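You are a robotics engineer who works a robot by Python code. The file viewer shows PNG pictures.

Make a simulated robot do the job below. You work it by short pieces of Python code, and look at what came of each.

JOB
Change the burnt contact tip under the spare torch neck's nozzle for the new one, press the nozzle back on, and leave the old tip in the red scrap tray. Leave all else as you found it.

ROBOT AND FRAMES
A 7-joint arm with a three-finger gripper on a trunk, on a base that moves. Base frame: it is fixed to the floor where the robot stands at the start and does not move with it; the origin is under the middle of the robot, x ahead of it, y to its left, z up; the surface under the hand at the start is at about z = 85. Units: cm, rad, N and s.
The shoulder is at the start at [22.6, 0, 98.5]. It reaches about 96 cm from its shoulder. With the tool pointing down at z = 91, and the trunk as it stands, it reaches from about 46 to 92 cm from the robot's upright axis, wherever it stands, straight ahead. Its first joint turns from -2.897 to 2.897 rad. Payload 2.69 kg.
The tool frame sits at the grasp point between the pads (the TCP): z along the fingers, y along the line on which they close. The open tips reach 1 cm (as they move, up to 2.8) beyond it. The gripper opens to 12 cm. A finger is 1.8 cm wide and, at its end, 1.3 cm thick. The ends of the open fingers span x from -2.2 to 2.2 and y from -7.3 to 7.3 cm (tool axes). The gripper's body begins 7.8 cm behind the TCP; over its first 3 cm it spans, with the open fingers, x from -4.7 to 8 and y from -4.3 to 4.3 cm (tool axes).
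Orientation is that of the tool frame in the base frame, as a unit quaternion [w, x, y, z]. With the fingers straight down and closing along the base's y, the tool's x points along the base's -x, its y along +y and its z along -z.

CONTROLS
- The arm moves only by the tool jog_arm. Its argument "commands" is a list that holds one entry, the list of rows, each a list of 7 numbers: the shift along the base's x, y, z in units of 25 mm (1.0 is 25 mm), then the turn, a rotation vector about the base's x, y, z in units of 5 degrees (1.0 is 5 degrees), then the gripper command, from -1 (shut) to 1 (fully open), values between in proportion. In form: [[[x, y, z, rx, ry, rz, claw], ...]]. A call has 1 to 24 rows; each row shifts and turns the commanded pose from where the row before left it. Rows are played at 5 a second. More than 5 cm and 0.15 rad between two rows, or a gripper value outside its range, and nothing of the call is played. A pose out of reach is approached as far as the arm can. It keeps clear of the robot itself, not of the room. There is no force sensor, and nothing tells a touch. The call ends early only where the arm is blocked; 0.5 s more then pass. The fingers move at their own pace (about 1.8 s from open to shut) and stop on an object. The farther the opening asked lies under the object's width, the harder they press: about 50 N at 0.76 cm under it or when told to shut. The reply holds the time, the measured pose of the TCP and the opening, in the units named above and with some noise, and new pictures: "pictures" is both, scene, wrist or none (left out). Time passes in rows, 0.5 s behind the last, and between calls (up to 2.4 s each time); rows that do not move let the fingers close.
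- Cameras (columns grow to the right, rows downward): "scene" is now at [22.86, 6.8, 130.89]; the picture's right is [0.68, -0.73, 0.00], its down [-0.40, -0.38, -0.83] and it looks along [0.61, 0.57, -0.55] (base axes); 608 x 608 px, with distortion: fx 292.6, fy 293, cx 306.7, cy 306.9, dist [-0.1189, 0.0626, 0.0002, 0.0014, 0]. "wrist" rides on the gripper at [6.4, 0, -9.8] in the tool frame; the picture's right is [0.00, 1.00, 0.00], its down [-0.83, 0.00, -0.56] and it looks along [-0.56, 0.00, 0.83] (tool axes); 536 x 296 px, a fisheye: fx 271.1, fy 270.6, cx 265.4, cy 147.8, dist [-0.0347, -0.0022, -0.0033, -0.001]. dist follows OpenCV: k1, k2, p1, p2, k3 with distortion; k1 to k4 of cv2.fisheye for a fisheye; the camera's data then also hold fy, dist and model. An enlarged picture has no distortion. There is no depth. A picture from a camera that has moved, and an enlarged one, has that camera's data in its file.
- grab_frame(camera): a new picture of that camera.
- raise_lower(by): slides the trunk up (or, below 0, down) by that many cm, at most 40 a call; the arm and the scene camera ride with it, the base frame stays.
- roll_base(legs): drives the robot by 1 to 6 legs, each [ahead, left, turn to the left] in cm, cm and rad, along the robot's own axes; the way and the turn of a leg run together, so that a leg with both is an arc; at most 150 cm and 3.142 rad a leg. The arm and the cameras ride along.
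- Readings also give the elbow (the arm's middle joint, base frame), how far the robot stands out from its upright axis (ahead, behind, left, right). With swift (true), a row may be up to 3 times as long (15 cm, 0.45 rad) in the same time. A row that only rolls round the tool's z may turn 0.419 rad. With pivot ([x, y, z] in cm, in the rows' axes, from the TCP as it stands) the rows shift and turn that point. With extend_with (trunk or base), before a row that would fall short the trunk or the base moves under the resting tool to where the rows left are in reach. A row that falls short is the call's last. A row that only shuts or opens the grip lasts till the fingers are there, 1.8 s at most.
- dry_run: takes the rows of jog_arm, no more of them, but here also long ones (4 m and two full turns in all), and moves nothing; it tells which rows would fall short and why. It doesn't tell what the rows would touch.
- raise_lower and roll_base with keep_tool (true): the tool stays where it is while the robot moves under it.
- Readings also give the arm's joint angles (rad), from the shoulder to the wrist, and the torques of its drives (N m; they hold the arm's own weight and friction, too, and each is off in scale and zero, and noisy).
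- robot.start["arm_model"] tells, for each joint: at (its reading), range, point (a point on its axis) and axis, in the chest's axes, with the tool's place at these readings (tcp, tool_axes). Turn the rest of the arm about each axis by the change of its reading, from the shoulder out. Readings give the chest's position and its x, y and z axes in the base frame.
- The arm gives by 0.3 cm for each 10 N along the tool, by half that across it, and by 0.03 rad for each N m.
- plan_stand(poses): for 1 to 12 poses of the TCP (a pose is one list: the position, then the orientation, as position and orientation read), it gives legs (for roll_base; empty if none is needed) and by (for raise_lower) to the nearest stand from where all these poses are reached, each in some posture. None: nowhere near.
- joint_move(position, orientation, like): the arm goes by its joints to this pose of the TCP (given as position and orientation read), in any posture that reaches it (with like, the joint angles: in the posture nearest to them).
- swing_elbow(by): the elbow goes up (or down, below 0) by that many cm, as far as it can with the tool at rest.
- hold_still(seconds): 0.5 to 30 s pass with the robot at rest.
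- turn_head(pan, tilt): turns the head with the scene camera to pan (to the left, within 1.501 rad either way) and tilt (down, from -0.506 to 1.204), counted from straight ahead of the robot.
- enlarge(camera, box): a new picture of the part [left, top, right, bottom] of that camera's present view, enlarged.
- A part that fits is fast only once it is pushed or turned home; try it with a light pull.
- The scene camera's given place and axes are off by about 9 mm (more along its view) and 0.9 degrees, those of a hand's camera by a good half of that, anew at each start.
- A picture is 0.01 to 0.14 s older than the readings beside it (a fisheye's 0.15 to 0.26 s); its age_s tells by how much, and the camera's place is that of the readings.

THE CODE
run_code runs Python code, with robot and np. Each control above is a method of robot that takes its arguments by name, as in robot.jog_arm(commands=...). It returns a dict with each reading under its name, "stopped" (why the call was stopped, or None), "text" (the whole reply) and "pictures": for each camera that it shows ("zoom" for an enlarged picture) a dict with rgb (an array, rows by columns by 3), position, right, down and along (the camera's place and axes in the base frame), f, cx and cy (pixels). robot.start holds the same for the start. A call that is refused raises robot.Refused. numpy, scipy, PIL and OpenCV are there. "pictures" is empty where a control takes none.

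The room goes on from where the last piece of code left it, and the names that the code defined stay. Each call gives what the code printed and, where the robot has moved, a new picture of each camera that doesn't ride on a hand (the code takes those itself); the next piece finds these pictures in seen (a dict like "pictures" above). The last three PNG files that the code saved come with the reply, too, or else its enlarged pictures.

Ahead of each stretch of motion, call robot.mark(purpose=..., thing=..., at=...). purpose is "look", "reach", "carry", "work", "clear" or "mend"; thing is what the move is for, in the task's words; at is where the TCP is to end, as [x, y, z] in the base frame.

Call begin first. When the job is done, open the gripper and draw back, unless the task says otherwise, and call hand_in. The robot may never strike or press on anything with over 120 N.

Request:
begin()

```text
The code runs in /workdir/runs/start0.
clock: 0.0
position: [49.62, 1.97, 114.17]
orientation: [0.001, 0.0, 1.0, 0.0]
finger_gap: 12.01
joint angles: [1.194, 2.135, -0.731, 1.895, -0.675, 2.011, -1.97]
joint torques: [-0.58, 6.56, 3.57, -7.24, -0.01, -0.05, -0.04]
elbow: [35.3, -26.08, 119.69]
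trunk travel left (down, up): [-56.2, 5.1]
robot x, y, heading: [-0.23, 0.15, 0.002]
stands out: [54.5, 30.6, 30.6, 32.9]
chest position: [12.68, 0.08, 98.41]
chest axes: [[1.0, 0.0, 0.0], [0.0, 1.0, 0.0], [0.0, 0.0, 1.0]]
head pan, tilt: [0.752, 0.586]
at 0 s; pictures: scene
```

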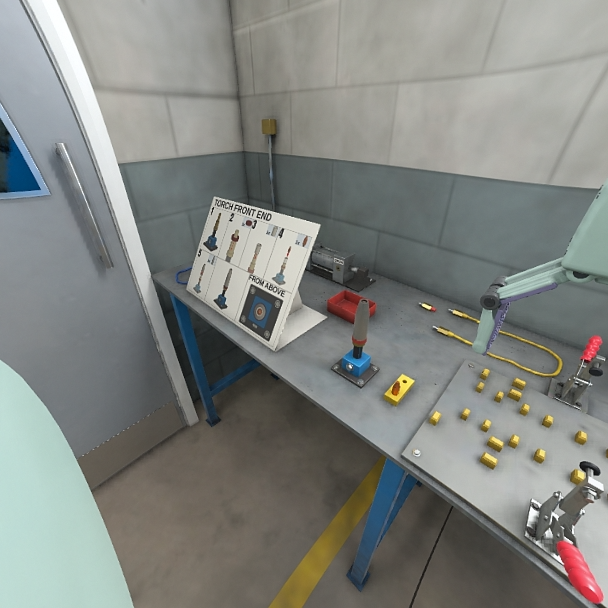

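```python
import numpy as np, cv2
from PIL import Image
print({k:v for k,v in robot.start.items() if k not in('pictures',)})
r=robot.enlarge(camera='scene',box=[180,185,340,355])
Image.fromarray(r['pictures']['zoom']['rgb']).save('card.png')
print({k:v for k,v in r['pictures']['zoom'].items() if k!='rgb'}, r['pictures']['zoom']['rgb'].shape)
r=robot.enlarge(camera='scene',box=[315,280,435,410])
Image.fromarray(r['pictures']['zoom']['rgb']).save('torch.png')
r=robot.grab_frame(camera='wrist')
print({k:v for k,v in r['pictures']['wrist'].items() if k!='rgb'})
Image.fromarray(r['pictures']['wrist']['rgb']).save('wrist.png')
```

```text
{'stopped': None, 'text': 'clock: 0.0\nposition: [49.62, 1.97, 114.17]\norientation: [0.001, 0.0, 1.0, 0.0]\nfinger_gap: 12.01\njoint angles: [1.194, 2.135, -0.731, 1.895, -0.675, 2.011, -1.97]\njoint torques: [-0.58, 6.56, 3.57, -7.24, -0.01, -0.05, -0.04]\nelbow: [35.3, -26.08, 119.69]\ntrunk travel left (down, up): [-56.2, 5.1]\nrobot x, y, heading: [-0.23, 0.15, 0.002]\nstands out: [54.5, 30.6, 30.6, 32.9]\nchest position: [12.68, 0.08, 98.41]\nchest axes: [[1.0, 0.0, 0.0], [0.0, 1.0, 0.0], [0.0, 0.0, 1.0]]\nhead pan, tilt: [0.752, 0.586]', 'clock': 0.0, 'position': [49.62, 1.97, 114.17], 'orientation': [0.001, 0.0, 1.0, 0.0], 'finger_gap': 12.01, 'joint angles': [1.194, 2.135, -0.731, 1.895, -0.675, 2.011, -1.97], 'joint torques': [-0.58, 6.56, 3.57, -7.24, -0.01, -0.05, -0.04], 'elbow': [35.3, -26.08, 119.69], 'trunk travel left (down, up)': [-56.2, 5.1], 'robot x, y, heading': [-0.23, 0.15, 0.002], 'stands out': [54.5, 30.6, 30.6, 32.9], 'chest position': [12.68, 0.08, 98.41], 'chest axes': [[1.0, 0.0, 0.0], [0.0, 1.0, 0.0], [0.0, 0.0, 1.0]], 'head pan, tilt': [0.752, 0.586], 'arm_model': {'at': [1.19328, 2.13471, -0.73199, 1.8949, -0.67579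, 2.00992, -1.96995], 'range': [[-2.86234, 2.86234], [-1.15192, 2.16421], [-2.56563, 2.56563], [0.03491, 2.56563], [-2.86234, 2.86234], [-2.00713, 2.00713], [-3.00197, 3.00197]], 'point': [[10.0, 0.0, 10.0], [10.0, 0.0, 0.0], [13.36, -8.49, 5.77], [22.89, -26.11, 21.46], [28.51, -18.44, 28.86], [37.1, 1.98, 39.28], [37.11, 1.98, 32.28]], 'axis': [[0.0, 0.0, -1.0], [-0.9296, -0.3686, 0.0], [0.3115, -0.7857, 0.5345], [-0.8231, 0.0579, 0.5649], [0.3508, 0.8341, 0.4257], [-0.9215, 0.3883, -0.0014], [0.0015, 0.0, -1.0]], 'slides': [False, False, False, False, False, False, False], 'tcp': [37.13, 1.98, 15.74], 'tool_axes': [[-1.0, -0.0003, -0.0015], [-0.0003, 1.0, 0.0], [0.0015, 0.0, -1.0]]}}
{'position': array([ 22.86,   6.8 , 130.89]), 'right': array([ 0.6833, -0.7302,  0.    ]), 'down': array([-0.4043, -0.3783, -0.8327]), 'along': array([ 0.608 ,  0.569 , -0.5537]), 'f': 1011.7, 'cx': 473.3, 'cy': 437.7, 'age_s': 0.023} (608, 608, 3)
{'position': array([ 43.64,   1.91, 124.1 ]), 'right': array([-5.7e-03,  1.0e+00, -9.0e-04]), 'down': array([0.8299, 0.0053, 0.558 ]), 'along': array([ 0.558 ,  0.0024, -0.8299]), 'f': 271.1, 'cx': 265.4, 'cy': 147.8, 'fy': 270.6, 'dist': array([-0.0347, -0.0022, -0.0033, -0.001 ]), 'model': 'fisheye', 'age_s': 0.22}
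at 0 s; pictures: card.png, torch.png, wrist.png
```

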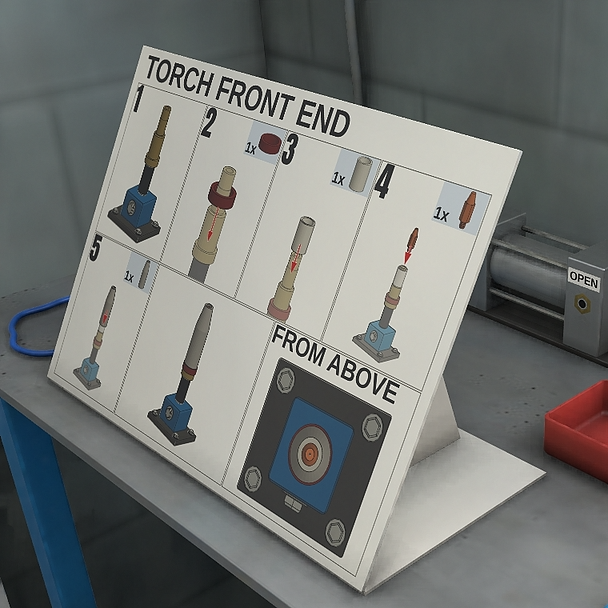

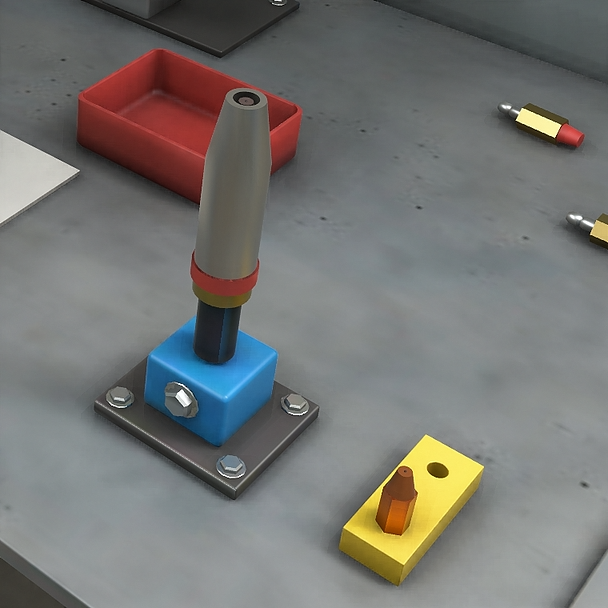

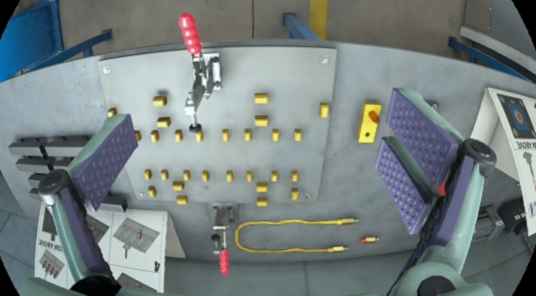

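```python
def zoom(box,name,cam='scene'):
    r=robot.enlarge(camera=cam,box=box)
    z=r['pictures']['zoom']
    Image.fromarray(z['rgb']).save(name)
    return z
z=zoom([195,198,265,268],'a.png')
z=zoom([245,215,320,290],'b.png')
z=zoom([185,250,285,350],'c.png')
```

```text
at 0 s; pictures: a.png, b.png, c.png
```

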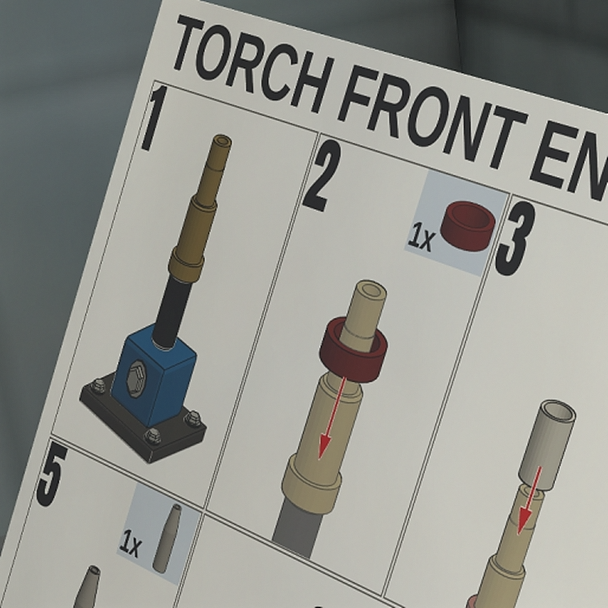

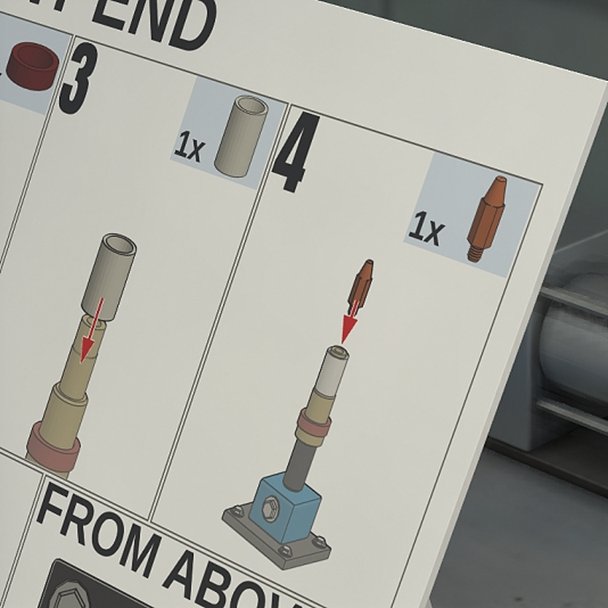

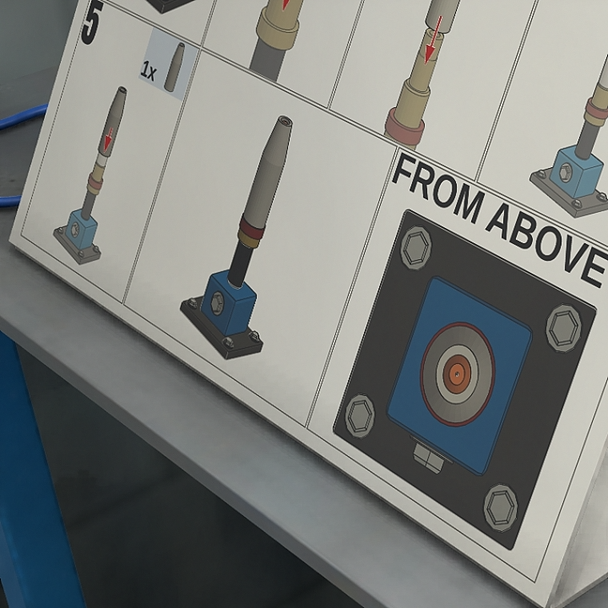

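```python
def ray(p,u,v):
    if 'dist' in p and p.get('dist') is not None and np.any(p['dist']):
        K=np.array([[p['f'],0,p['cx']],[0,p.get('fy',p['f']),p['cy']],[0,0,1.]])
        pt=np.array([[[u,v]]],float)
        if p.get('model')=='fisheye':
            x,y=cv2.fisheye.undistortPoints(pt,K,np.array(p['dist'],float))[0,0]
        else:
            x,y=cv2.undistortPoints(pt,K,np.array(p['dist'],float))[0,0]
    else:
        x=(u-p['cx'])/p['f'];y=(v-p['cy'])/p.get('fy',p['f'])
    d=x*np.array(p['right'])+y*np.array(p['down'])+np.array(p['along'])
    return np.array(p['position'],float),d/np.linalg.norm(d)
def onz(p,u,v,z):
    o,d=ray(p,u,v); return o+d*(z-o[2])/d[2]
def proj(p,X):
    X=np.atleast_2d(np.array(X,float))-np.array(p['position'])
    c=np.stack([X@p['right'],X@p['down'],X@p['along']],1)
    K=np.array([[p['f'],0,p['cx']],[0,p.get('fy',p['f']),p['cy']],[0,0,1.]])
    if 'dist' in p and p.get('dist') is not None and np.any(p['dist']):
        if p.get('model')=='fisheye':
            return cv2.fisheye.projectPoints(c[None],np.zeros(3),np.zeros(3),K,np.array(p['dist'],float))[0].reshape(-1,2)
        return cv2.projectPoints(c,np.zeros(3),np.zeros(3),K,np.array(p['dist'],float))[0].reshape(-1,2)
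    return c[:,:2]/c[:,2:]*[K[0,0],K[1,1]]+[p['cx'],p['cy']]
def tri(rays):
    A=np.zeros((3,3));b=np.zeros(3)
    for o,d in rays:
        M=np.eye(3)-np.outer(d,d);A+=M;b+=M@o
    X=np.linalg.solve(A,b)
    return X,[np.linalg.norm(np.cross(X-o,d)) for o,d in rays]
def meta(p): return {k:v for k,v in p.items() if k!='rgb'}
Z1=zoom([318,292,414,388],'a.png'); print(meta(Z1))
Z2=zoom([375,365,425,415],'b.png'); print(meta(Z2))
W1=zoom([345,80,445,180],'c.png','wrist'); print(meta(W1),W1['rgb'].shape)
```

```text
{'position': array([ 22.86,   6.8 , 130.89]), 'right': array([ 0.6833, -0.7302,  0.    ]), 'down': array([-0.4043, -0.3783, -0.8327]), 'along': array([ 0.608 ,  0.569 , -0.5537]), 'f': 1810.2, 'cx': -70.3, 'cy': 94.5, 'age_s': 0.023}
{'position': array([ 22.86,   6.8 , 130.89]), 'right': array([ 0.6833, -0.7302,  0.    ]), 'down': array([-0.4043, -0.3783, -0.8327]), 'along': array([ 0.608 ,  0.569 , -0.5537]), 'f': 3367.4, 'cx': -793.9, 'cy': -673.4, 'age_s': 0.023}
{'position': array([ 43.64,   1.91, 124.1 ]), 'right': array([-5.7e-03,  1.0e+00, -9.0e-04]), 'down': array([0.8299, 0.0053, 0.558 ]), 'along': array([ 0.558 ,  0.0024, -0.8299]), 'f': 1029.6, 'cx': -312.8, 'cy': 354.0, 'age_s': 0.22} (536, 536, 3)
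at 0 s; pictures: a.png, b.png, c.png
```

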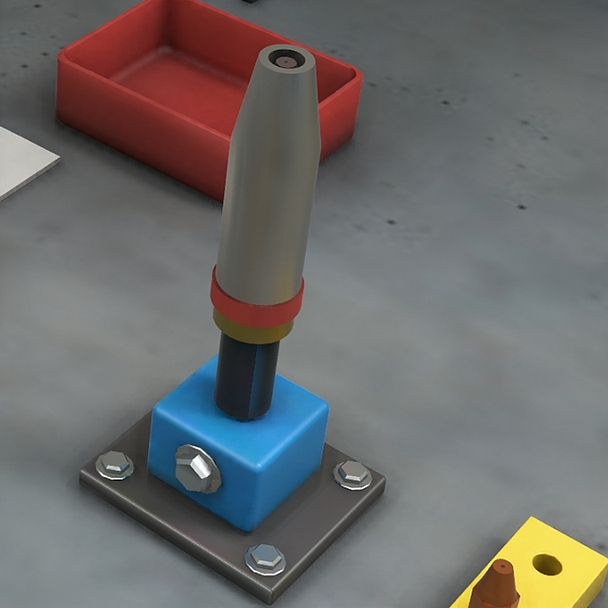

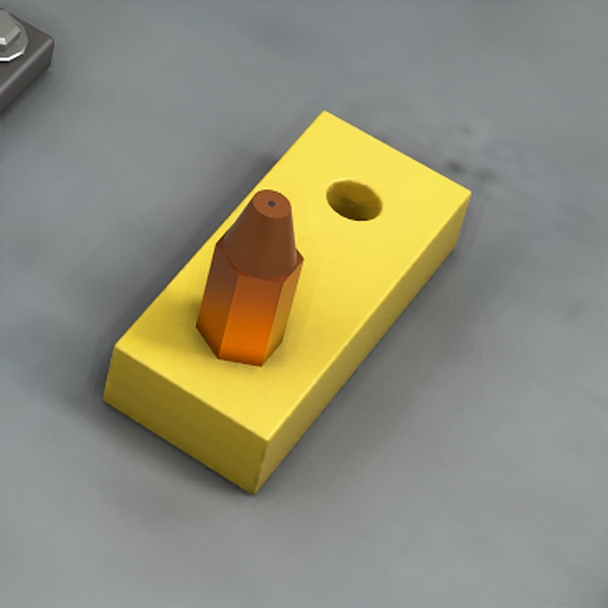

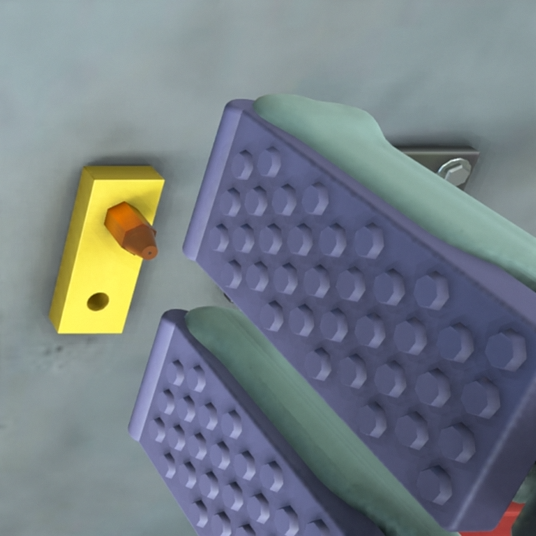

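```python
for n,a,b in [('tiptop',(271,204),(149,252)),('hole',(354,200),(98,301)),('top far-left(+y,+x)',(324,111),(123,333)),('top far right(-y,+x)',(471,192),(58,333)),('top near right',(270,439),(94,180)),('top near left',(115,347),(165,180)),('bot near right',(254,493),(83,166))]:
    print(n,tri([ray(Z2,*a),ray(W1,*b)]))
print('bolt',tri([ray(Z1,114,464),ray(W1,456,173)]))
for zt in (85,):
    print('plate corners',[onz(Z1,*c,zt).round(2) for c in [(79,484),(270,604),(386,488)]])
    print('tray',[onz(Z1,*c,zt).round(2) for c in [(57,120),(225,200),(352,137)]])
```

```text
tiptop (array([62.84623471, 20.16467845, 88.07711658]), [np.float64(0.06452565912336906), np.float64(0.06452565912335671)])
hole (array([67.07901195, 20.19407961, 84.74163555]), [np.float64(0.09474330635817267), np.float64(0.09474330635818384)])
top far-left(+y,+x) (array([68.70141011, 21.64775352, 84.76245238]), [np.float64(0.15071413348402124), np.float64(0.1507141334840326)])
top far right(-y,+x) (array([68.87921099, 18.82244186, 84.5600665 ]), [np.float64(0.11700207136965993), np.float64(0.11700207136967548)])
top near right (array([61.25237523, 18.69884287, 84.84424344]), [np.float64(0.0505353875698098), np.float64(0.0505353875698245)])
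top near left (array([61.21065197, 21.58484906, 84.83783859]), [np.float64(0.09188536103160283), np.float64(0.09188536103159083)])
bot near right (array([61.2715408 , 18.72018095, 83.39704099]), [np.float64(0.038571845216014145), np.float64(0.0385718452160071)])
bolt (array([60.84734955, 33.48055734, 84.78797118]), [np.float64(0.0854382167593663), np.float64(0.08543821675937538)])
plate corners [array([59.01, 33.56, 85.  ]), array([59.12, 25.74, 85.  ]), array([66.1 , 25.71, 85.  ])]
tray [array([75.64, 48.38, 85.  ]), array([75.89, 39.4 , 85.  ]), array([83.53, 38.  , 85.  ])]
at 0 s; pictures: none, as the robot has not moved
```

```python
Z3=zoom([338,294,388,344],'a.png')
Z4=zoom([330,335,385,390],'b.png')
Z5=zoom([322,280,382,340],'c.png')
for z in (Z3,Z4,Z5): print(z['f'],z['cx'],z['cy'])
print(robot.dry_run(commands=[[[5.1,11.0,-1.5,0,0,0,0]]])['text'])
```

```text
3510.0 -376.3 157.0
3161.7 -252.1 -303.6
2933.3 -153.4 272.5
every row is in reach
at 0 s; pictures: scene, a.png, b.png, c.png
```

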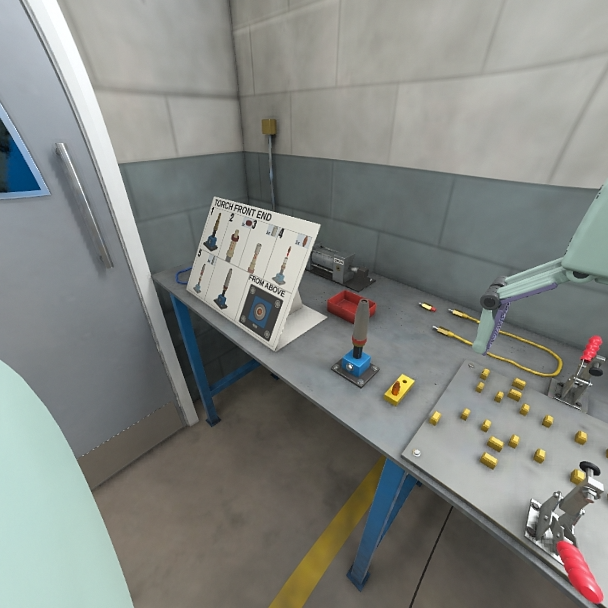

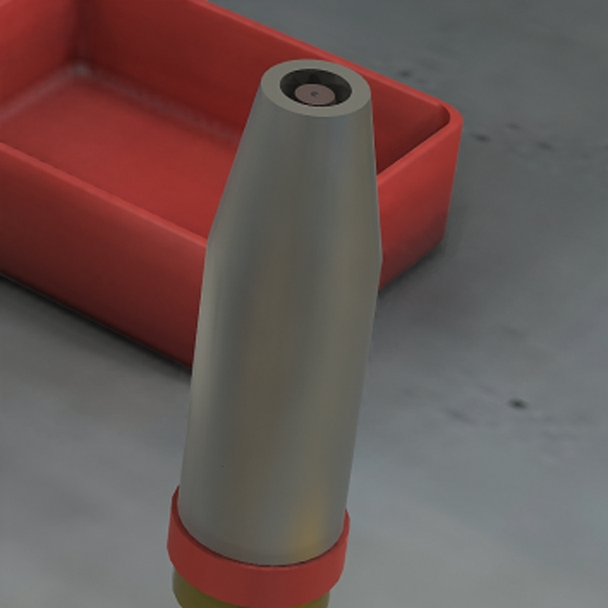

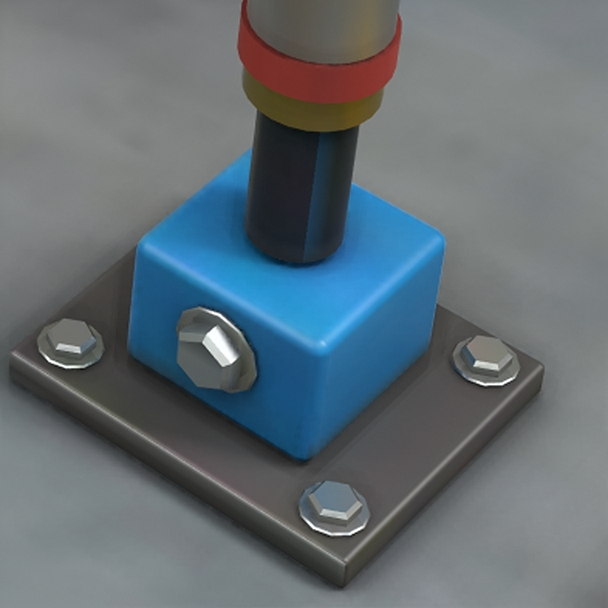

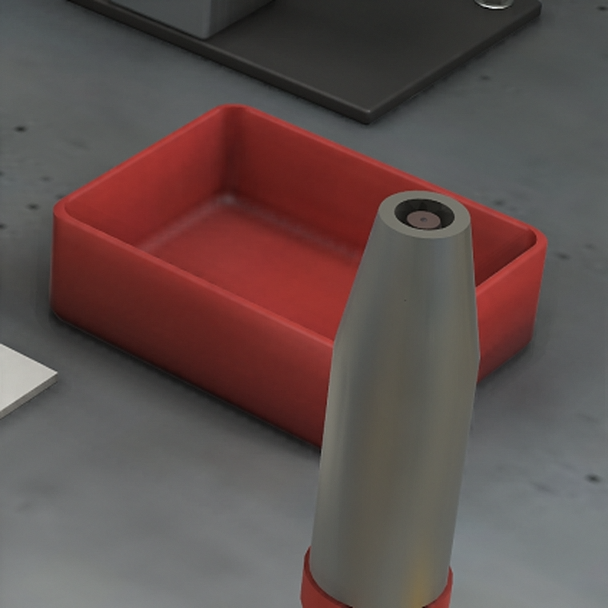

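```python
ZT=83.5
c=[onz(Z4,*q,ZT) for q in [(11,381),(343,587),(541,390)]]
print(np.round(c,2)); ax=(c[0]+c[2])/2; print('axis',ax)
def height_on_axis(p,u,v,xy):
    o,d=ray(p,u,v); t=((np.array(xy[:2])-o[:2])@d[:2])/(d[:2]@d[:2]); return o+t*d
for n,p,q in [('top',Z3,(316,88)),('cone end',Z3,(295,250)),('nozzle bottom',Z3,(263,513)),('neck base',Z4,(297,228))]:
    print(n,height_on_axis(p,*q,ax).round(2))
print('tray',[onz(Z5,*q,ZT).round(2) for q in [(50,318),(325,450),(533,345),(230,198)]])
from scipy.spatial.transform import Rotation as Rot
from scipy.optimize import least_squares
AM=robot.start['arm_model']
def fk(q,chest=(12.68,0.08,98.41)):
    R=np.eye(3);t=np.zeros(3);pts=[]
    for i in range(7):
        a=np.array(AM['axis'][i]);a/=np.linalg.norm(a);p=np.array(AM['point'][i])
        pts.append(R@p+t+chest)
        Ri=Rot.from_rotvec(a*(q[i]-AM['at'][i])).as_matrix()
        t=R@(p-Ri@p)+t;R=R@Ri
    return R@np.array(AM['tcp'])+t+chest,R@np.array(AM['tool_axes']).T,pts
RD=np.diag([-1.,1,-1])
def Rz(deg): return Rot.from_euler('z',deg,degrees=True).as_matrix()
def ik(p,R,q0,chest=(12.68,0.08,98.41)):
    lo,hi=np.array(AM['range']).T
    q=np.clip(q0,lo+1e-3,hi-1e-3)
    def f(x):
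        P,Rr,_=fk(x,chest); return np.r_[P-p,30*Rot.from_matrix(Rr@R.T).as_rotvec(),0.3*(x-q)]
    s=least_squares(f,q,bounds=(lo,hi)); return s.x,np.linalg.norm(s.fun[:6])
q=np.array(AM['at'])
for p in [(56,16,112),(63.5,30.5,108),(63.5,30.5,96),(70,20,90),(81,44,92)]:
    q,e=ik(np.array(p),RD,q); print(p,q.round(2),round(e,2),fk(q)[2][3].round(1))
```

```text
[[60.13 34.33 83.5 ]
 [60.3  26.34 83.5 ]
 [67.31 26.29 83.5 ]]
axis [63.72249913 30.30736025 83.5       ]
top [ 63.71  30.33 101.65]
cone end [63.71 30.33 98.58]
nozzle bottom [63.73 30.3  93.17]
neck base [63.73 30.29 87.85]
tray [array([77.15, 49.66, 83.5 ]), array([77.38, 40.3 , 83.5 ]), array([85.4 , 38.88, 83.5 ]), array([85.83, 49.8 , 83.5 ])]
(56, 16, 112) [ 0.67  2.16 -0.99  1.72 -0.84  1.95 -1.77] 0.0 [ 47.  -15.5 120.1]
(63.5, 30.5, 108) [ 0.16  2.13 -1.32  1.34 -1.05  1.9  -1.8 ] 0.0 [ 52.9  -1.4 118.2]
(63.5, 30.5, 96) [ 0.24  1.98 -1.41  1.6  -1.15  1.71 -1.71] 0.0 [ 55.4  -4.2 113.2]
(70, 20, 90) [ 0.48  1.88 -1.46  1.67 -1.25  1.65 -1.92] 0.0 [ 54.7 -12.5 109.6]
(81, 44, 92) [-0.54  1.81 -1.65  0.2  -1.44  1.75 -2.39] 2.1 [ 50.9  21.1 106.8]
at 0 s; pictures: none, as the robot has not moved
```

```python
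import pickle
def Rq(q): return Rot.from_quat([q[1],q[2],q[3],q[0]]).as_matrix()
def yaw_of(R): 
    M=R@RD.T; return np.degrees(np.arctan2(M[1,0],M[0,0]))
def tilt_of(R): return np.degrees(np.array([R[0,2],R[1,2]]))
S={'p':np.array([49.62,1.97,114.17]),'yaw':0.,'g':1.0,'tilt':np.zeros(3)}
def gcmd(cm): return float(np.clip(cm/6.-1,-1,1))
LOG=[]
def show(r):
    R=Rq(r['orientation'])
    print('t',r['clock'],'pos',r['position'],'yaw %.1f'%yaw_of(R),'tilt',tilt_of(R).round(2),'gap',r['finger_gap'],'stopped',r['stopped'])
    print('  q',r['joint angles'],'tau',r['joint torques'],'chest',r.get('chest position'),'| cmd',S['p'].round(2),round(S['yaw'],1))
def rows_for(way):
    # way: list of (pos,yaw,gap_cm or None,n_rows,ease)
    rows=[];p=S['p'].copy();y=S['yaw'];g=S['g']
    for w in way:
        P,Y,G,n=w[:4]; ease=w[4] if len(w)>4 else False
        P=p.copy() if P is None else np.array(P,float); Y=y if Y is None else Y; G=g if G is None else gcmd(G)
        s=np.linspace(0,1,n+1)
        if ease: s=0.5*s+0.5*(3*s**2-2*s**3)
        for i in range(n):
            ds=s[i+1]-s[i]
            rows.append([*map(float,(P-p)*ds/2.5),0.,0.,float((Y-y)*ds/5),float(g+(G-g)*s[i+1])])
        p,y,g=P,Y,G
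    return rows,p,y,g
def go(way,**kw):
    rows,p,y,g=rows_for(way)
    r=robot.jog_arm(commands=[rows],**kw)
    S.update(p=p,yaw=y,g=g); LOG.append(r); show(r)
    if r['stopped']: print(r['text'])
    return r
FR={}
def snap(name,cams=('wrist',)):
    out={}
    for c in cams:
        r=robot.grab_frame(camera=c); out[c]=r['pictures'][c]; out['r']={k:v for k,v in r.items() if k!='pictures'}
    FR[name]=out; return out
f=snap('start',('wrist','scene')); print(f['r'])
FR['start']['Z']=[Z1,Z2,Z3,Z4,Z5,W1]
robot.mark(purpose='reach',thing='nozzle',at=[63.7,30.3,97.5])
r=go([((63.7,30.3,109),0,7,11,True)])
f=snap('above',('wrist','scene'))
Image.fromarray(f['wrist']['rgb']).resize((1072,592),Image.LANCZOS).save('a.png')
z=zoom([310,230,430,350],'b.png')
```

```text
{'stopped': None, 'text': 'taken', 'taken': ''}
t 2.7 pos [63.81, 30.26, 109.06] yaw 0.0 tilt [ 0.11 -0.11] gap 6.95 stopped None
  q [0.152, 2.14, -1.319, 1.306, -1.054, 1.925, -1.822] tau [-0.08, 12.26, 5.34, -4.04, -0.14, -0.09, -0.03] chest [12.68, 0.07, 98.39] | cmd [ 63.7  30.3 109. ] 0
at 3 s; pictures: scene, a.png, b.png
```

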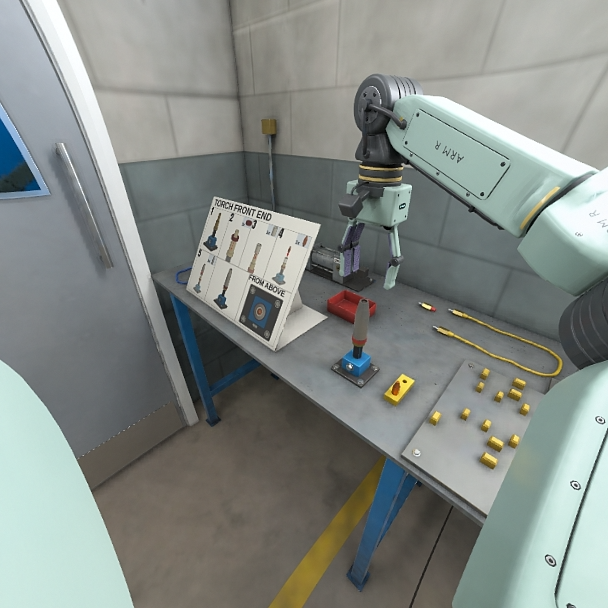

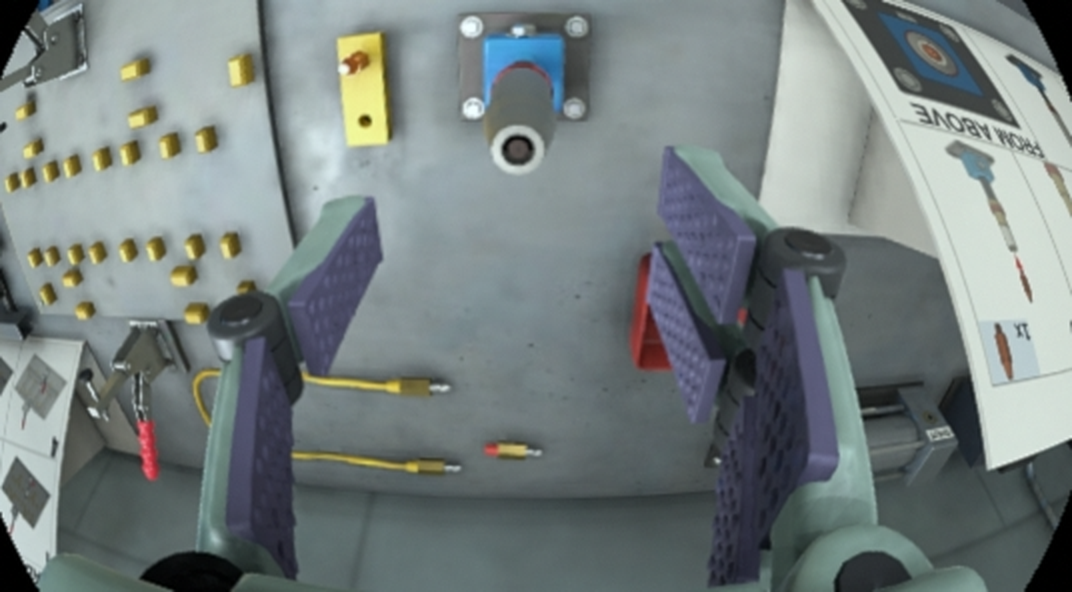

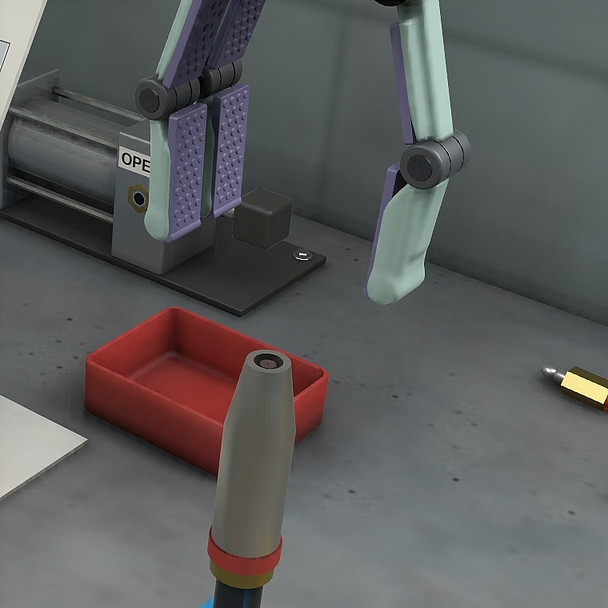

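```python
def campose(cam='wrist',n=8):
    ps=[robot.grab_frame(camera=cam)['pictures'][cam] for _ in range(n)]
    P=np.array([p['position'] for p in ps]);Rs=Rot.from_matrix([np.stack([p['right'],p['down'],p['along']],1) for p in ps])
    return P.mean(0),Rs.mean().as_matrix(),P.std(0),(Rs*Rs.mean().inv()).as_rotvec().std(0),ps
P,R,sp,sr,ps=campose(); print(P,R,sp,sr)
P2,R2,sp,sr,ps2=campose('scene',4); print(P2,R2,sp,sr)
A1=zoom([215,0,310,95],'a.png','wrist'); print(meta(A1))
A2=zoom([140,0,230,90],'b.png','wrist'); print(meta(A2))
A3=zoom([335,225,410,310],'c.png'); print(meta(A3))
FR['above']['Z']=[A1,A2,A3]
```

```text
[ 57.61  30.21 118.93] [[-0.00506884  0.83086969  0.55644395]
 [ 0.99997611  0.0068263  -0.00108375]
 [-0.00469891  0.55642516 -0.83088444]] [7.10542736e-15 3.55271368e-15 2.84217094e-14] [0.00000000e+00 2.46519033e-32 1.23259516e-32]
[ 22.85   6.78 130.88] [[ 6.83213358e-01 -4.04295442e-01  6.08082809e-01]
 [-7.30218803e-01 -3.78177140e-01  5.69001362e-01]
 [-8.16397214e-05 -8.32782833e-01 -5.53599808e-01]] [0. 0. 0.] [0. 0. 0.]
{'position': array([ 57.61,  30.21, 118.93]), 'right': array([-0.0051,  1.    , -0.0047]), 'down': array([0.8309, 0.0068, 0.5564]), 'along': array([ 0.5565, -0.0011, -0.8309]), 'f': 1252.6, 'cx': 283.5, 'cy': 783.7, 'age_s': 0.222}
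{'position': array([ 57.61,  30.21, 118.93]), 'right': array([-0.0051,  1.    , -0.0047]), 'down': array([0.8309, 0.0068, 0.5564]), 'along': array([ 0.5565, -0.0011, -0.8309]), 'f': 1154.0, 'cx': 678.9, 'cy': 787.9, 'age_s': 0.222}
{'position': array([ 22.85,   6.78, 130.88]), 'right': array([ 6.832e-01, -7.302e-01, -1.000e-04]), 'down': array([-0.4043, -0.3782, -0.8328]), 'along': array([ 0.6081,  0.569 , -0.5536]), 'f': 2052.4, 'cx': -165.5, 'cy': 586.2, 'age_s': 0.025}
at 3 s; pictures: a.png, b.png, c.png
```

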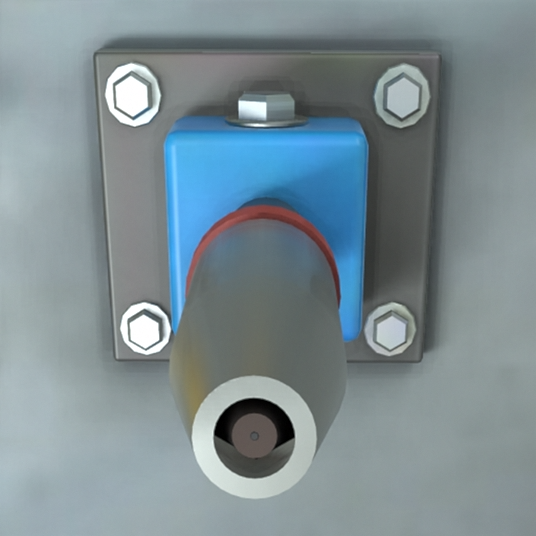

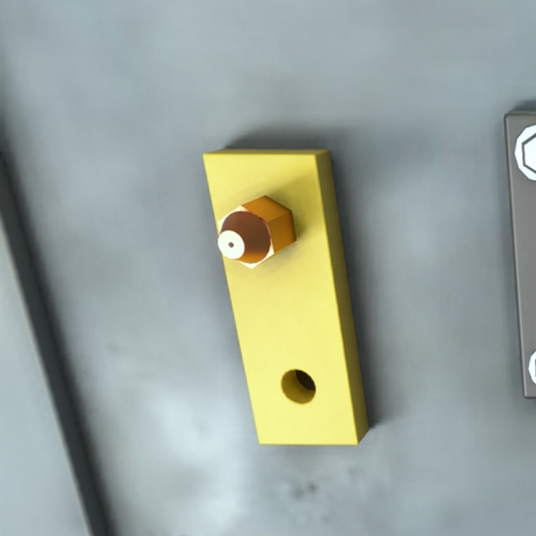

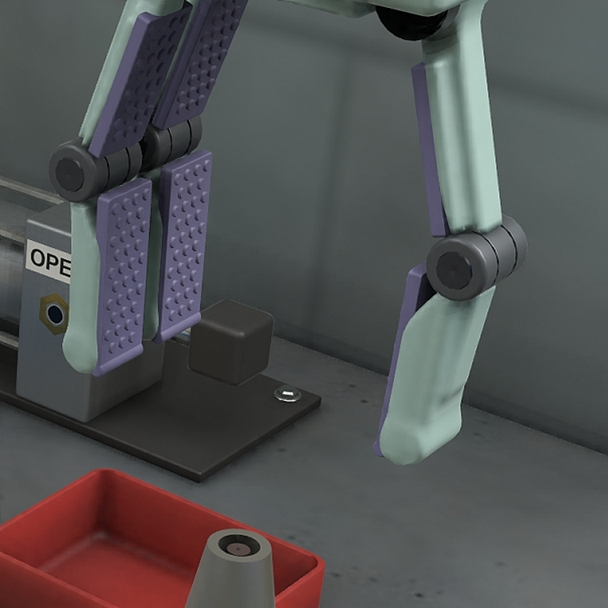

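```python
A4=zoom([120,85,230,195],'a.png','wrist'); print(meta(A4))
A5=zoom([280,65,430,215],'b.png','wrist'); print(meta(A5))
FR['above']['Z']+= [A4,A5]
print(tri([ray(A1,254.5,436),ray(A3,238,548.5)]))
print(tri([ray(A2,231,244.5),ray(W1,149,252)]),tri([ray(A2,231,244.5),ray(Z2,271,204)]))
print(tri([ray(A2,298.5,386.5),ray(W1,98,301)]),tri([ray(A2,298.5,386.5),ray(Z2,354,200)]))
```

```text
{'position': array([ 57.61,  30.21, 118.93]), 'right': array([-0.0051,  1.    , -0.0047]), 'down': array([0.8309, 0.0068, 0.5564]), 'along': array([ 0.5565, -0.0011, -0.8309]), 'f': 1104.0, 'cx': 680.7, 'cy': 305.7, 'age_s': 0.222}
{'position': array([ 57.61,  30.21, 118.93]), 'right': array([-0.0051,  1.    , -0.0047]), 'down': array([0.8309, 0.0068, 0.5564]), 'along': array([ 0.5565, -0.0011, -0.8309]), 'f': 781.4, 'cx': -42.5, 'cy': 297.0, 'age_s': 0.222}
(array([ 63.10949718,  29.85783089, 102.05733597]), [np.float64(0.12325132295857506), np.float64(0.12325132295855853)])
(array([62.16233937, 19.57128546, 89.38688937]), [np.float64(0.026510757132328318), np.float64(0.026510757132304018)]) (array([62.03940673, 19.65950425, 89.09630234]), [np.float64(0.21517295048201135), np.float64(0.21517295048202595)])
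(array([66.21284832, 19.57233433, 86.28182758]), [np.float64(0.012218483941199903), np.float64(0.012218483941182252)]) (array([66.13675624, 19.6420574 , 85.88120726]), [np.float64(0.2381117023307117), np.float64(0.2381117023307023)])
at 3 s; pictures: a.png, b.png
```

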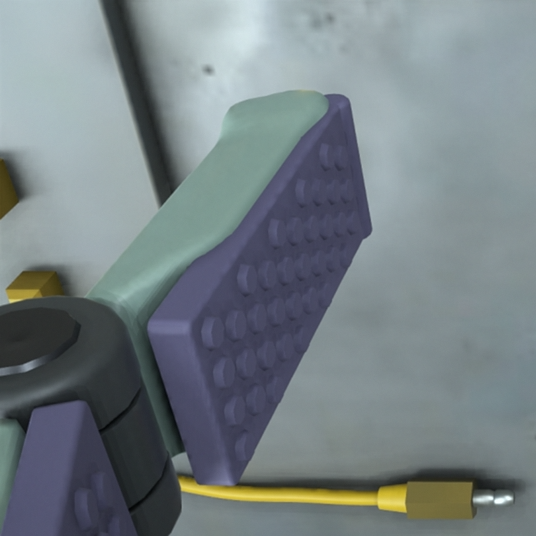

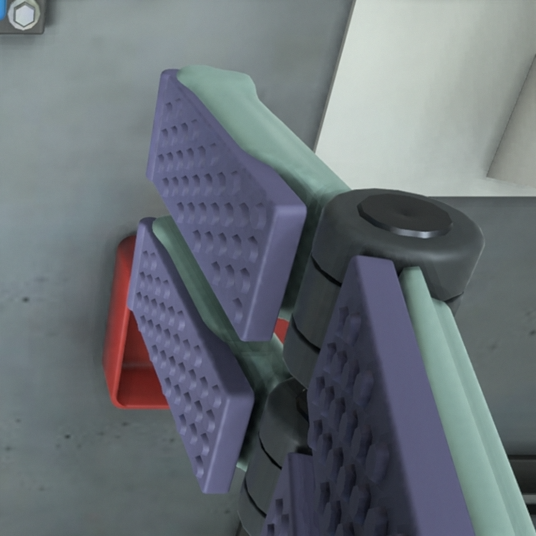

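```python
def camR(p):
    M=np.stack([p['right'],p['down'],p['along']],1).astype(float); U,_,Vt=np.linalg.svd(M); return U@Vt
MR0=np.array([[0,-0.83,-0.56],[1,0,0],[0,-0.56,0.83]]);U,_,Vt=np.linalg.svd(MR0);MR0=U@Vt
def rel(p,pos,R):
    return R.T@(np.array(p['position'])-pos), np.degrees(Rot.from_matrix(MR0.T@R.T@camR(p)).as_rotvec())
print(rel(W1,np.array(robot.start['position']),Rq(robot.start['orientation'])))
print(rel(W1,np.array([49.81,2.06,114.15]),np.array(AM['tool_axes']).T))
print(rel(A1,np.array(LOG[0]['position']),Rq(LOG[0]['orientation'])))
P_,R_,_=fk(LOG[0]['joint angles'],LOG[0]['chest position']);print(P_,rel(A1,P_,R_))
print(rel(A1,np.array([63.7,30.3,109]),RD))
print(LOG[0]['text'])
```

```text
(array([ 5.96012806, -0.06      , -9.94194013]), array([ 0.20637913,  0.13900989, -0.30146981]))
(array([ 6.15512 , -0.148149, -9.959255]), array([ 0.17773932,  0.12933225, -0.28724797]))
(array([ 6.18024774, -0.06975226, -9.8822605 ]), array([ 0.3117537,  0.0340726, -0.3273618]))
[ 63.86796013  30.26931917 108.99804462] (array([ 6.25367011, -0.08574566, -9.93447996]), array([ 0.22265321,  0.06169278, -0.18906648]))
(array([ 6.09, -0.09, -9.93]), array([ 0.19745294, -0.06142089, -0.39122787]))
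clock: 2.7
position: [63.81, 30.26, 109.06]
orientation: [0.001, 0.0, 1.0, -0.001]
finger_gap: 6.95
joint angles: [0.152, 2.14, -1.319, 1.306, -1.054, 1.925, -1.822]
joint torques: [-0.08, 12.26, 5.34, -4.04, -0.14, -0.09, -0.03]
elbow: [52.47, -1.37, 118.57]
joints allow a turn about the tool's z of: [4.712, -1.222]
trunk travel left (down, up): [-56.2, 5.1]
robot x, y, heading: [-0.23, 0.15, 0.002]
stands out: [68.5, 30.6, 35.7, 30.6]
chest position: [12.68, 0.07, 98.39]
chest axes: [[1.0, 0.0, 0.0], [0.0, 1.0, 0.0001], [0.0, -0.0001, 1.0]]
head pan, tilt: [0.752, 0.586]
at 3 s; pictures: none, as the robot has not moved
```

```python
MG_t=np.array([6.15,-0.09,-9.93]); MG_R=MR0@Rot.from_rotvec(np.radians([0.22,0.04,-0.3])).as_matrix()
def tool_from_cam(p):
    R=camR(p)@MG_R.T; return np.array(p['position'])-R@MG_t,R
def nrm(p,u,v):
    o,d=ray(p,u,v); c=np.linalg.solve(np.stack([p['right'],p['down'],p['along']],1),d); return c/np.linalg.norm(c)
OBS=[]  # (kind,pic,name,u,v,sigma_px)
def add(kind,p,d,s=1.5):
    for n,(u,v) in d.items(): OBS.append((kind,p,n,nrm(p,u,v),s/p['f']))
add('s',Z2,{'ntip':(271,204),'hole':(354,200),'y++':(324,111),'y+-':(471,192),'y--':(270,439),'y-+':(115,347),'yb--':(254,493),'yb-+':(104,400)},3)
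add('w',W1,{'ntip':(149,252),'hole':(98,301),'y++':(123,333),'y+-':(58,333),'y--':(94,180),'y-+':(165,180),'yb--':(83,166),'b-+':(456,173)},1.5)
add('w',A2,{'ntip':(231,244.5),'hole':(298.5,386.5),'y++':(358,444),'y+-':(259,443),'y--':(203,154),'y-+':(316,154),'yb-+':(330,150)},1.5)
add('w',A1,{'otip':(254.5,436),'noz':(254.5,437),'b-+':(403,97),'b--':(131,96),'b+-':(144,329),'b++':(391,331)},1.5)
add('s',Z4,{'b-+':(71,333),'b--':(335,498),'b+-':(488,350)},3)
add('s',Z3,{'otip':(314,94),'noz':(316,88)},2)
add('w',A4,{'P:s,+,t':(348,97),'P:s,-,t':(372,235),'P:s,+,b':(192,325),'P:s,-,b':(236,484)},4)
add('w',A5,{'P:a,+,t':(162,70),'P:a,-,t':(146,178),'P:a,+,b':(277,208),'P:a,-,b':(243,341),'P:b,+,t':(140,219),'P:b,-,t':(127,308),'P:b,+,b':(228,397),'P:b,-,b':(202,493)},3)
add('s',A3,{'P:a,+,t':(104,374),'P:a,-,t':(143,355),'P:a,+,b':(112,195),'P:a,-,b':(152,178),'P:b,+,t':(166,341),'P:b,-,t':(201,322),'P:b,+,b':(174,165),'P:b,-,b':(213,151)},4)
PADTOOL=tool_from_cam(A1)
def truecam(kind,p,x):
    d=x[0:6] if kind=='w' else x[6:12]
    R=camR(p); return np.array(p['position'])+R@d[:3], R@Rot.from_rotvec(d[3:]).as_matrix()
def solve(verbose=True,extra=None):
    names=sorted({o[2] for o in OBS if not o[2].startswith('P:')})
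    X0=[]
    for n in names:
        X0.append(tri([(np.array(o[1]['position']),camR(o[1])@o[3]) for o in OBS if o[2]==n])[0] if sum(o[2]==n for o in OBS)>1 else None)
    keep=[i for i,v in enumerate(X0) if v is not None]; names=[names[i] for i in keep]; X0=[X0[i] for i in keep]
    x0=np.r_[np.zeros(12),[0.9,1.3,2.3,-1.8,3.5,3.5],np.ravel(X0)]
    def lm(x,n):
        if n.startswith('P:'):
            f,sx,e=n[2:].split(','); w,c,zt,zb,gt,gb=x[12:18]
            X=np.array([{'s':0,'a':c,'b':-c}[f]+(w if sx=='+' else -w),(-1 if f=='s' else 1)*(gt if e=='t' else gb),zt if e=='t' else zb])
            return PADTOOL[0]+PADTOOL[1]@X
        i=names.index(n); return x[18+3*i:21+3*i]
    use=[o for o in OBS if o[2].startswith('P:') or o[2] in names]
    def f(x):
        res=[]
        for k,p,n,b,s in use:
            o,R=truecam(k,p,x); c=R.T@(lm(x,n)-o); c/=np.linalg.norm(c)
            res+=list((c/c[2]-b/b[2])[:2]/s)
        res+=list(x[0:3]/0.3)+list(x[3:6]/0.006)+list(x[6:9]/0.6)+list(x[9:12]/0.01)
        res+=[(x[12]-0.87)/0.05,(x[13]-1.3)/0.04,(x[16]-3.5)/0.08,(x[17]-3.52)/0.08]
        if extra: res+=list(extra(x,lambda n:lm(x,n)))
        return np.array(res)
    s=least_squares(f,x0,loss='soft_l1',f_scale=2)
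    x=s.x; C=np.linalg.inv(s.jac.T@s.jac); sd=np.sqrt(np.diag(C))
    L={n:lm(x,n) for n in names}
    if verbose:
        print('cost',s.cost,len(s.fun)-len(x)); print('wrist',x[:3].round(2),np.degrees(x[3:6]).round(2),'sd',sd[:3].round(2),np.degrees(sd[3:6]).round(2)); print('scene',x[6:9].round(2),np.degrees(x[9:12]).round(2)); print('pad',x[12:18].round(2))
        print('mount true',(MG_t+MG_R@x[:3]).round(2),np.degrees(Rot.from_matrix(MR0.T@MG_R@Rot.from_rotvec(x[3:6]).as_matrix()).as_rotvec()).round(2))
        for i,n in enumerate(names): print(n,L[n].round(2),sd[18+3*i:21+3*i].round(2))
        rr=s.fun[:2*len(use)].reshape(-1,2)
        print('big',[(u[0],u[2],r.round(1)) for u,r in zip(use,rr) if np.abs(r).max()>2.5])
    return x,L
def vert(x,lm): return (lm('otip')-lm('noz'))[:2]/0.02
XC,L=solve(extra=vert); print(PADTOOL)
```

```text
cost 15.309633388790377 67
wrist [0.32 0.18 0.11] [0.34 0.39 0.18] sd [0.04 0.16 0.24] [0.25 0.17 0.1 ]
scene [ 0.1  -0.07  0.18] [ 0.46 -0.18 -0.08]
pad [ 0.88  1.31  2.11 -2.55  3.51  3.67]
mount true [ 5.94  0.23 -9.94] [ 0.57  0.43 -0.12]
b+- [65.73 27.14 86.12] [0.13 0.09 0.34]
b-+ [60.52 33.41 86.01] [0.12 0.07 0.35]
b-- [60.54 27.13 86.08] [0.13 0.08 0.33]
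hole [66.18 20.2  86.29] [0.13 0.1  0.32]
noz [ 63.15  30.22 102.54] [0.06 0.03 0.3 ]
ntip [62.16 20.18 89.42] [0.12 0.09 0.31]
otip [ 63.16  30.23 102.45] [0.06 0.03 0.3 ]
y++ [67.76 21.61 86.3 ] [0.13 0.1  0.33]
y+- [67.76 18.81 86.29] [0.14 0.1  0.32]
y-+ [60.56 21.59 86.25] [0.13 0.1  0.31]
y-- [60.58 18.79 86.29] [0.14 0.1  0.31]
yb-+ [60.58 21.59 84.88] [0.14 0.1  0.32]
yb-- [60.62 18.81 84.89] [0.2  0.13 0.37]
big []
(array([ 63.7639321 ,  30.27866434, 109.00226587]), array([[-9.99999864e-01, -3.34387539e-04,  3.99096021e-04],
       [-3.35327011e-04,  9.99997168e-01, -2.35626027e-03],
       [-3.98306987e-04, -2.35639378e-03, -9.99997144e-01]]))
at 3 s; pictures: none, as the robot has not moved
```

```python
robot.mark(purpose='reach',thing='nozzle',at=[63.1,30.24,98.3])
r=go([((63.1,30.24,105),0,5.8,3),((63.1,30.24,98.3),0,4.2,5)])
f=snap('atnoz',('wrist','scene'))
print(tool_from_cam(f['wrist']))
B1=zoom([165,20,365,250],'a.png','wrist'); print(meta(B1))
B2=zoom([320,275,410,365],'b.png')
FR['atnoz']['Z']=[B1,B2]
```

```text
t 4.8 pos [63.26, 30.27, 98.27] yaw -0.1 tilt [-0.11  0.  ] gap 4.18 stopped None
  q [0.23, 2.002, -1.379, 1.573, -1.133, 1.745, -1.717] tau [-0.21, 11.89, 5.99, -3.94, -0.1, -0.13, -0.04] chest [12.68, 0.08, 98.39] | cmd [63.1  30.24 98.3 ] 0
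(array([63.27180215, 30.2592516 , 98.11874573]), array([[-9.99997961e-01,  8.34231355e-04, -1.83891152e-03],
       [ 8.33422083e-04,  9.99999556e-01,  4.40804568e-04],
       [ 1.83927844e-03,  4.39271080e-04, -9.99998212e-01]]))
{'position': array([ 57.14,  30.17, 108.06]), 'right': array([-0.0039,  1.    , -0.0019]), 'down': array([0.8321, 0.0043, 0.5546]), 'along': array([ 5.546e-01,  6.000e-04, -8.322e-01]), 'f': 552.3, 'cx': 268.9, 'cy': 302.6, 'age_s': 0.207}
at 5 s; pictures: scene, a.png, b.png
```

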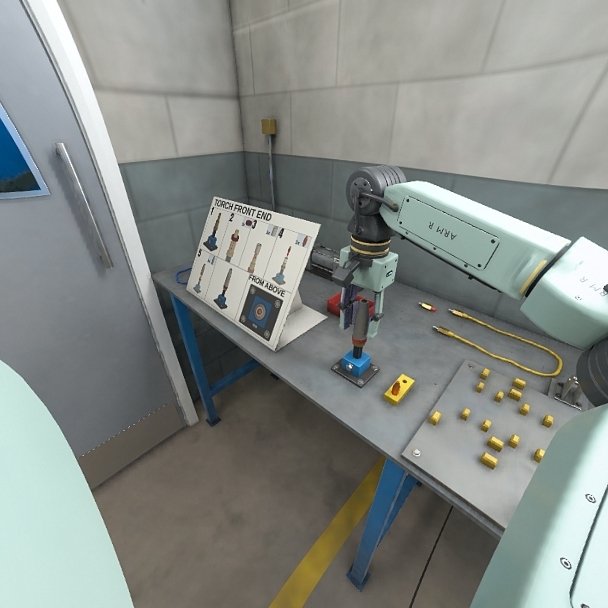

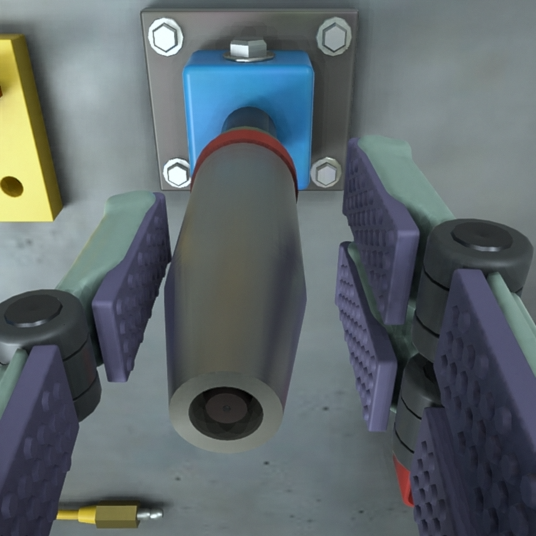

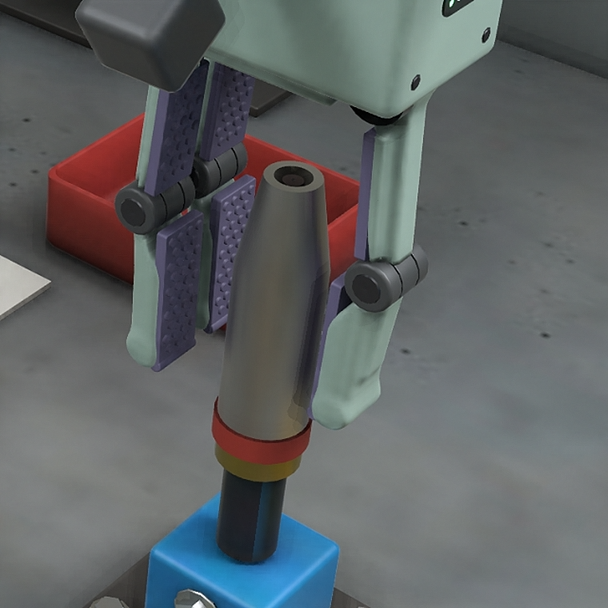

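```python
B3=zoom([215,20,300,105],'a.png','wrist'); print(meta(B3))
B4=zoom([175,65,345,235],'b.png','wrist'); print(meta(B4))
FR['atnoz']['Z']+=[B3,B4]
for n in ['noz','b--','b-+','b+-','b++','hole']:
    if n in L:
        o,R=truecam('w',B1,XC); c=R.T@(L[n]-o); print(n,(c[:2]/c[2]*B1['f']+[B1['cx'],B1['cy']]).round(1))
T=tool_from_cam(B1)
for X in [(0.88,-2.1,2.5),(-0.88,-2.1,2.5),(2.19,2.1,2.5),(0.43,2.1,2.5),(-0.43,2.1,2.5),(-2.19,2.1,2.5)]:
    o,R=truecam('w',B1,XC); c=R.T@(T[0]+T[1]@X-o); print(X,(c[:2]/c[2]*B1['f']+[B1['cx'],B1['cy']]).round(1))
```

```text
{'position': array([ 57.14,  30.17, 108.06]), 'right': array([-0.0039,  1.    , -0.0019]), 'down': array([0.8321, 0.0043, 0.5546]), 'along': array([ 5.546e-01,  6.000e-04, -8.322e-01]), 'f': 1473.5, 'cx': 316.2, 'cy': 771.3, 'age_s': 0.207}
{'position': array([ 57.14,  30.17, 108.06]), 'right': array([-0.0039,  1.    , -0.0019]), 'down': array([0.8321, 0.0043, 0.5546]), 'along': array([ 5.546e-01,  6.000e-04, -8.322e-01]), 'f': 785.4, 'cx': 286.1, 'cy': 260.4, 'age_s': 0.207}
noz [245.6 430.8]
b-- [172.7  43.5]
b-+ [344.8  43.4]
b+- [184.  180.5]
hole [ 17.5 192. ]
(0.88, -2.1, 2.5) [167.  191.8]
(-0.88, -2.1, 2.5) [173.6 256.9]
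(2.19, 2.1, 2.5) [347.8 137.6]
(0.43, 2.1, 2.5) [341.7 209.9]
(-0.43, 2.1, 2.5) [339.  241.6]
(-2.19, 2.1, 2.5) [334.  300.1]
at 5 s; pictures: a.png, b.png
```

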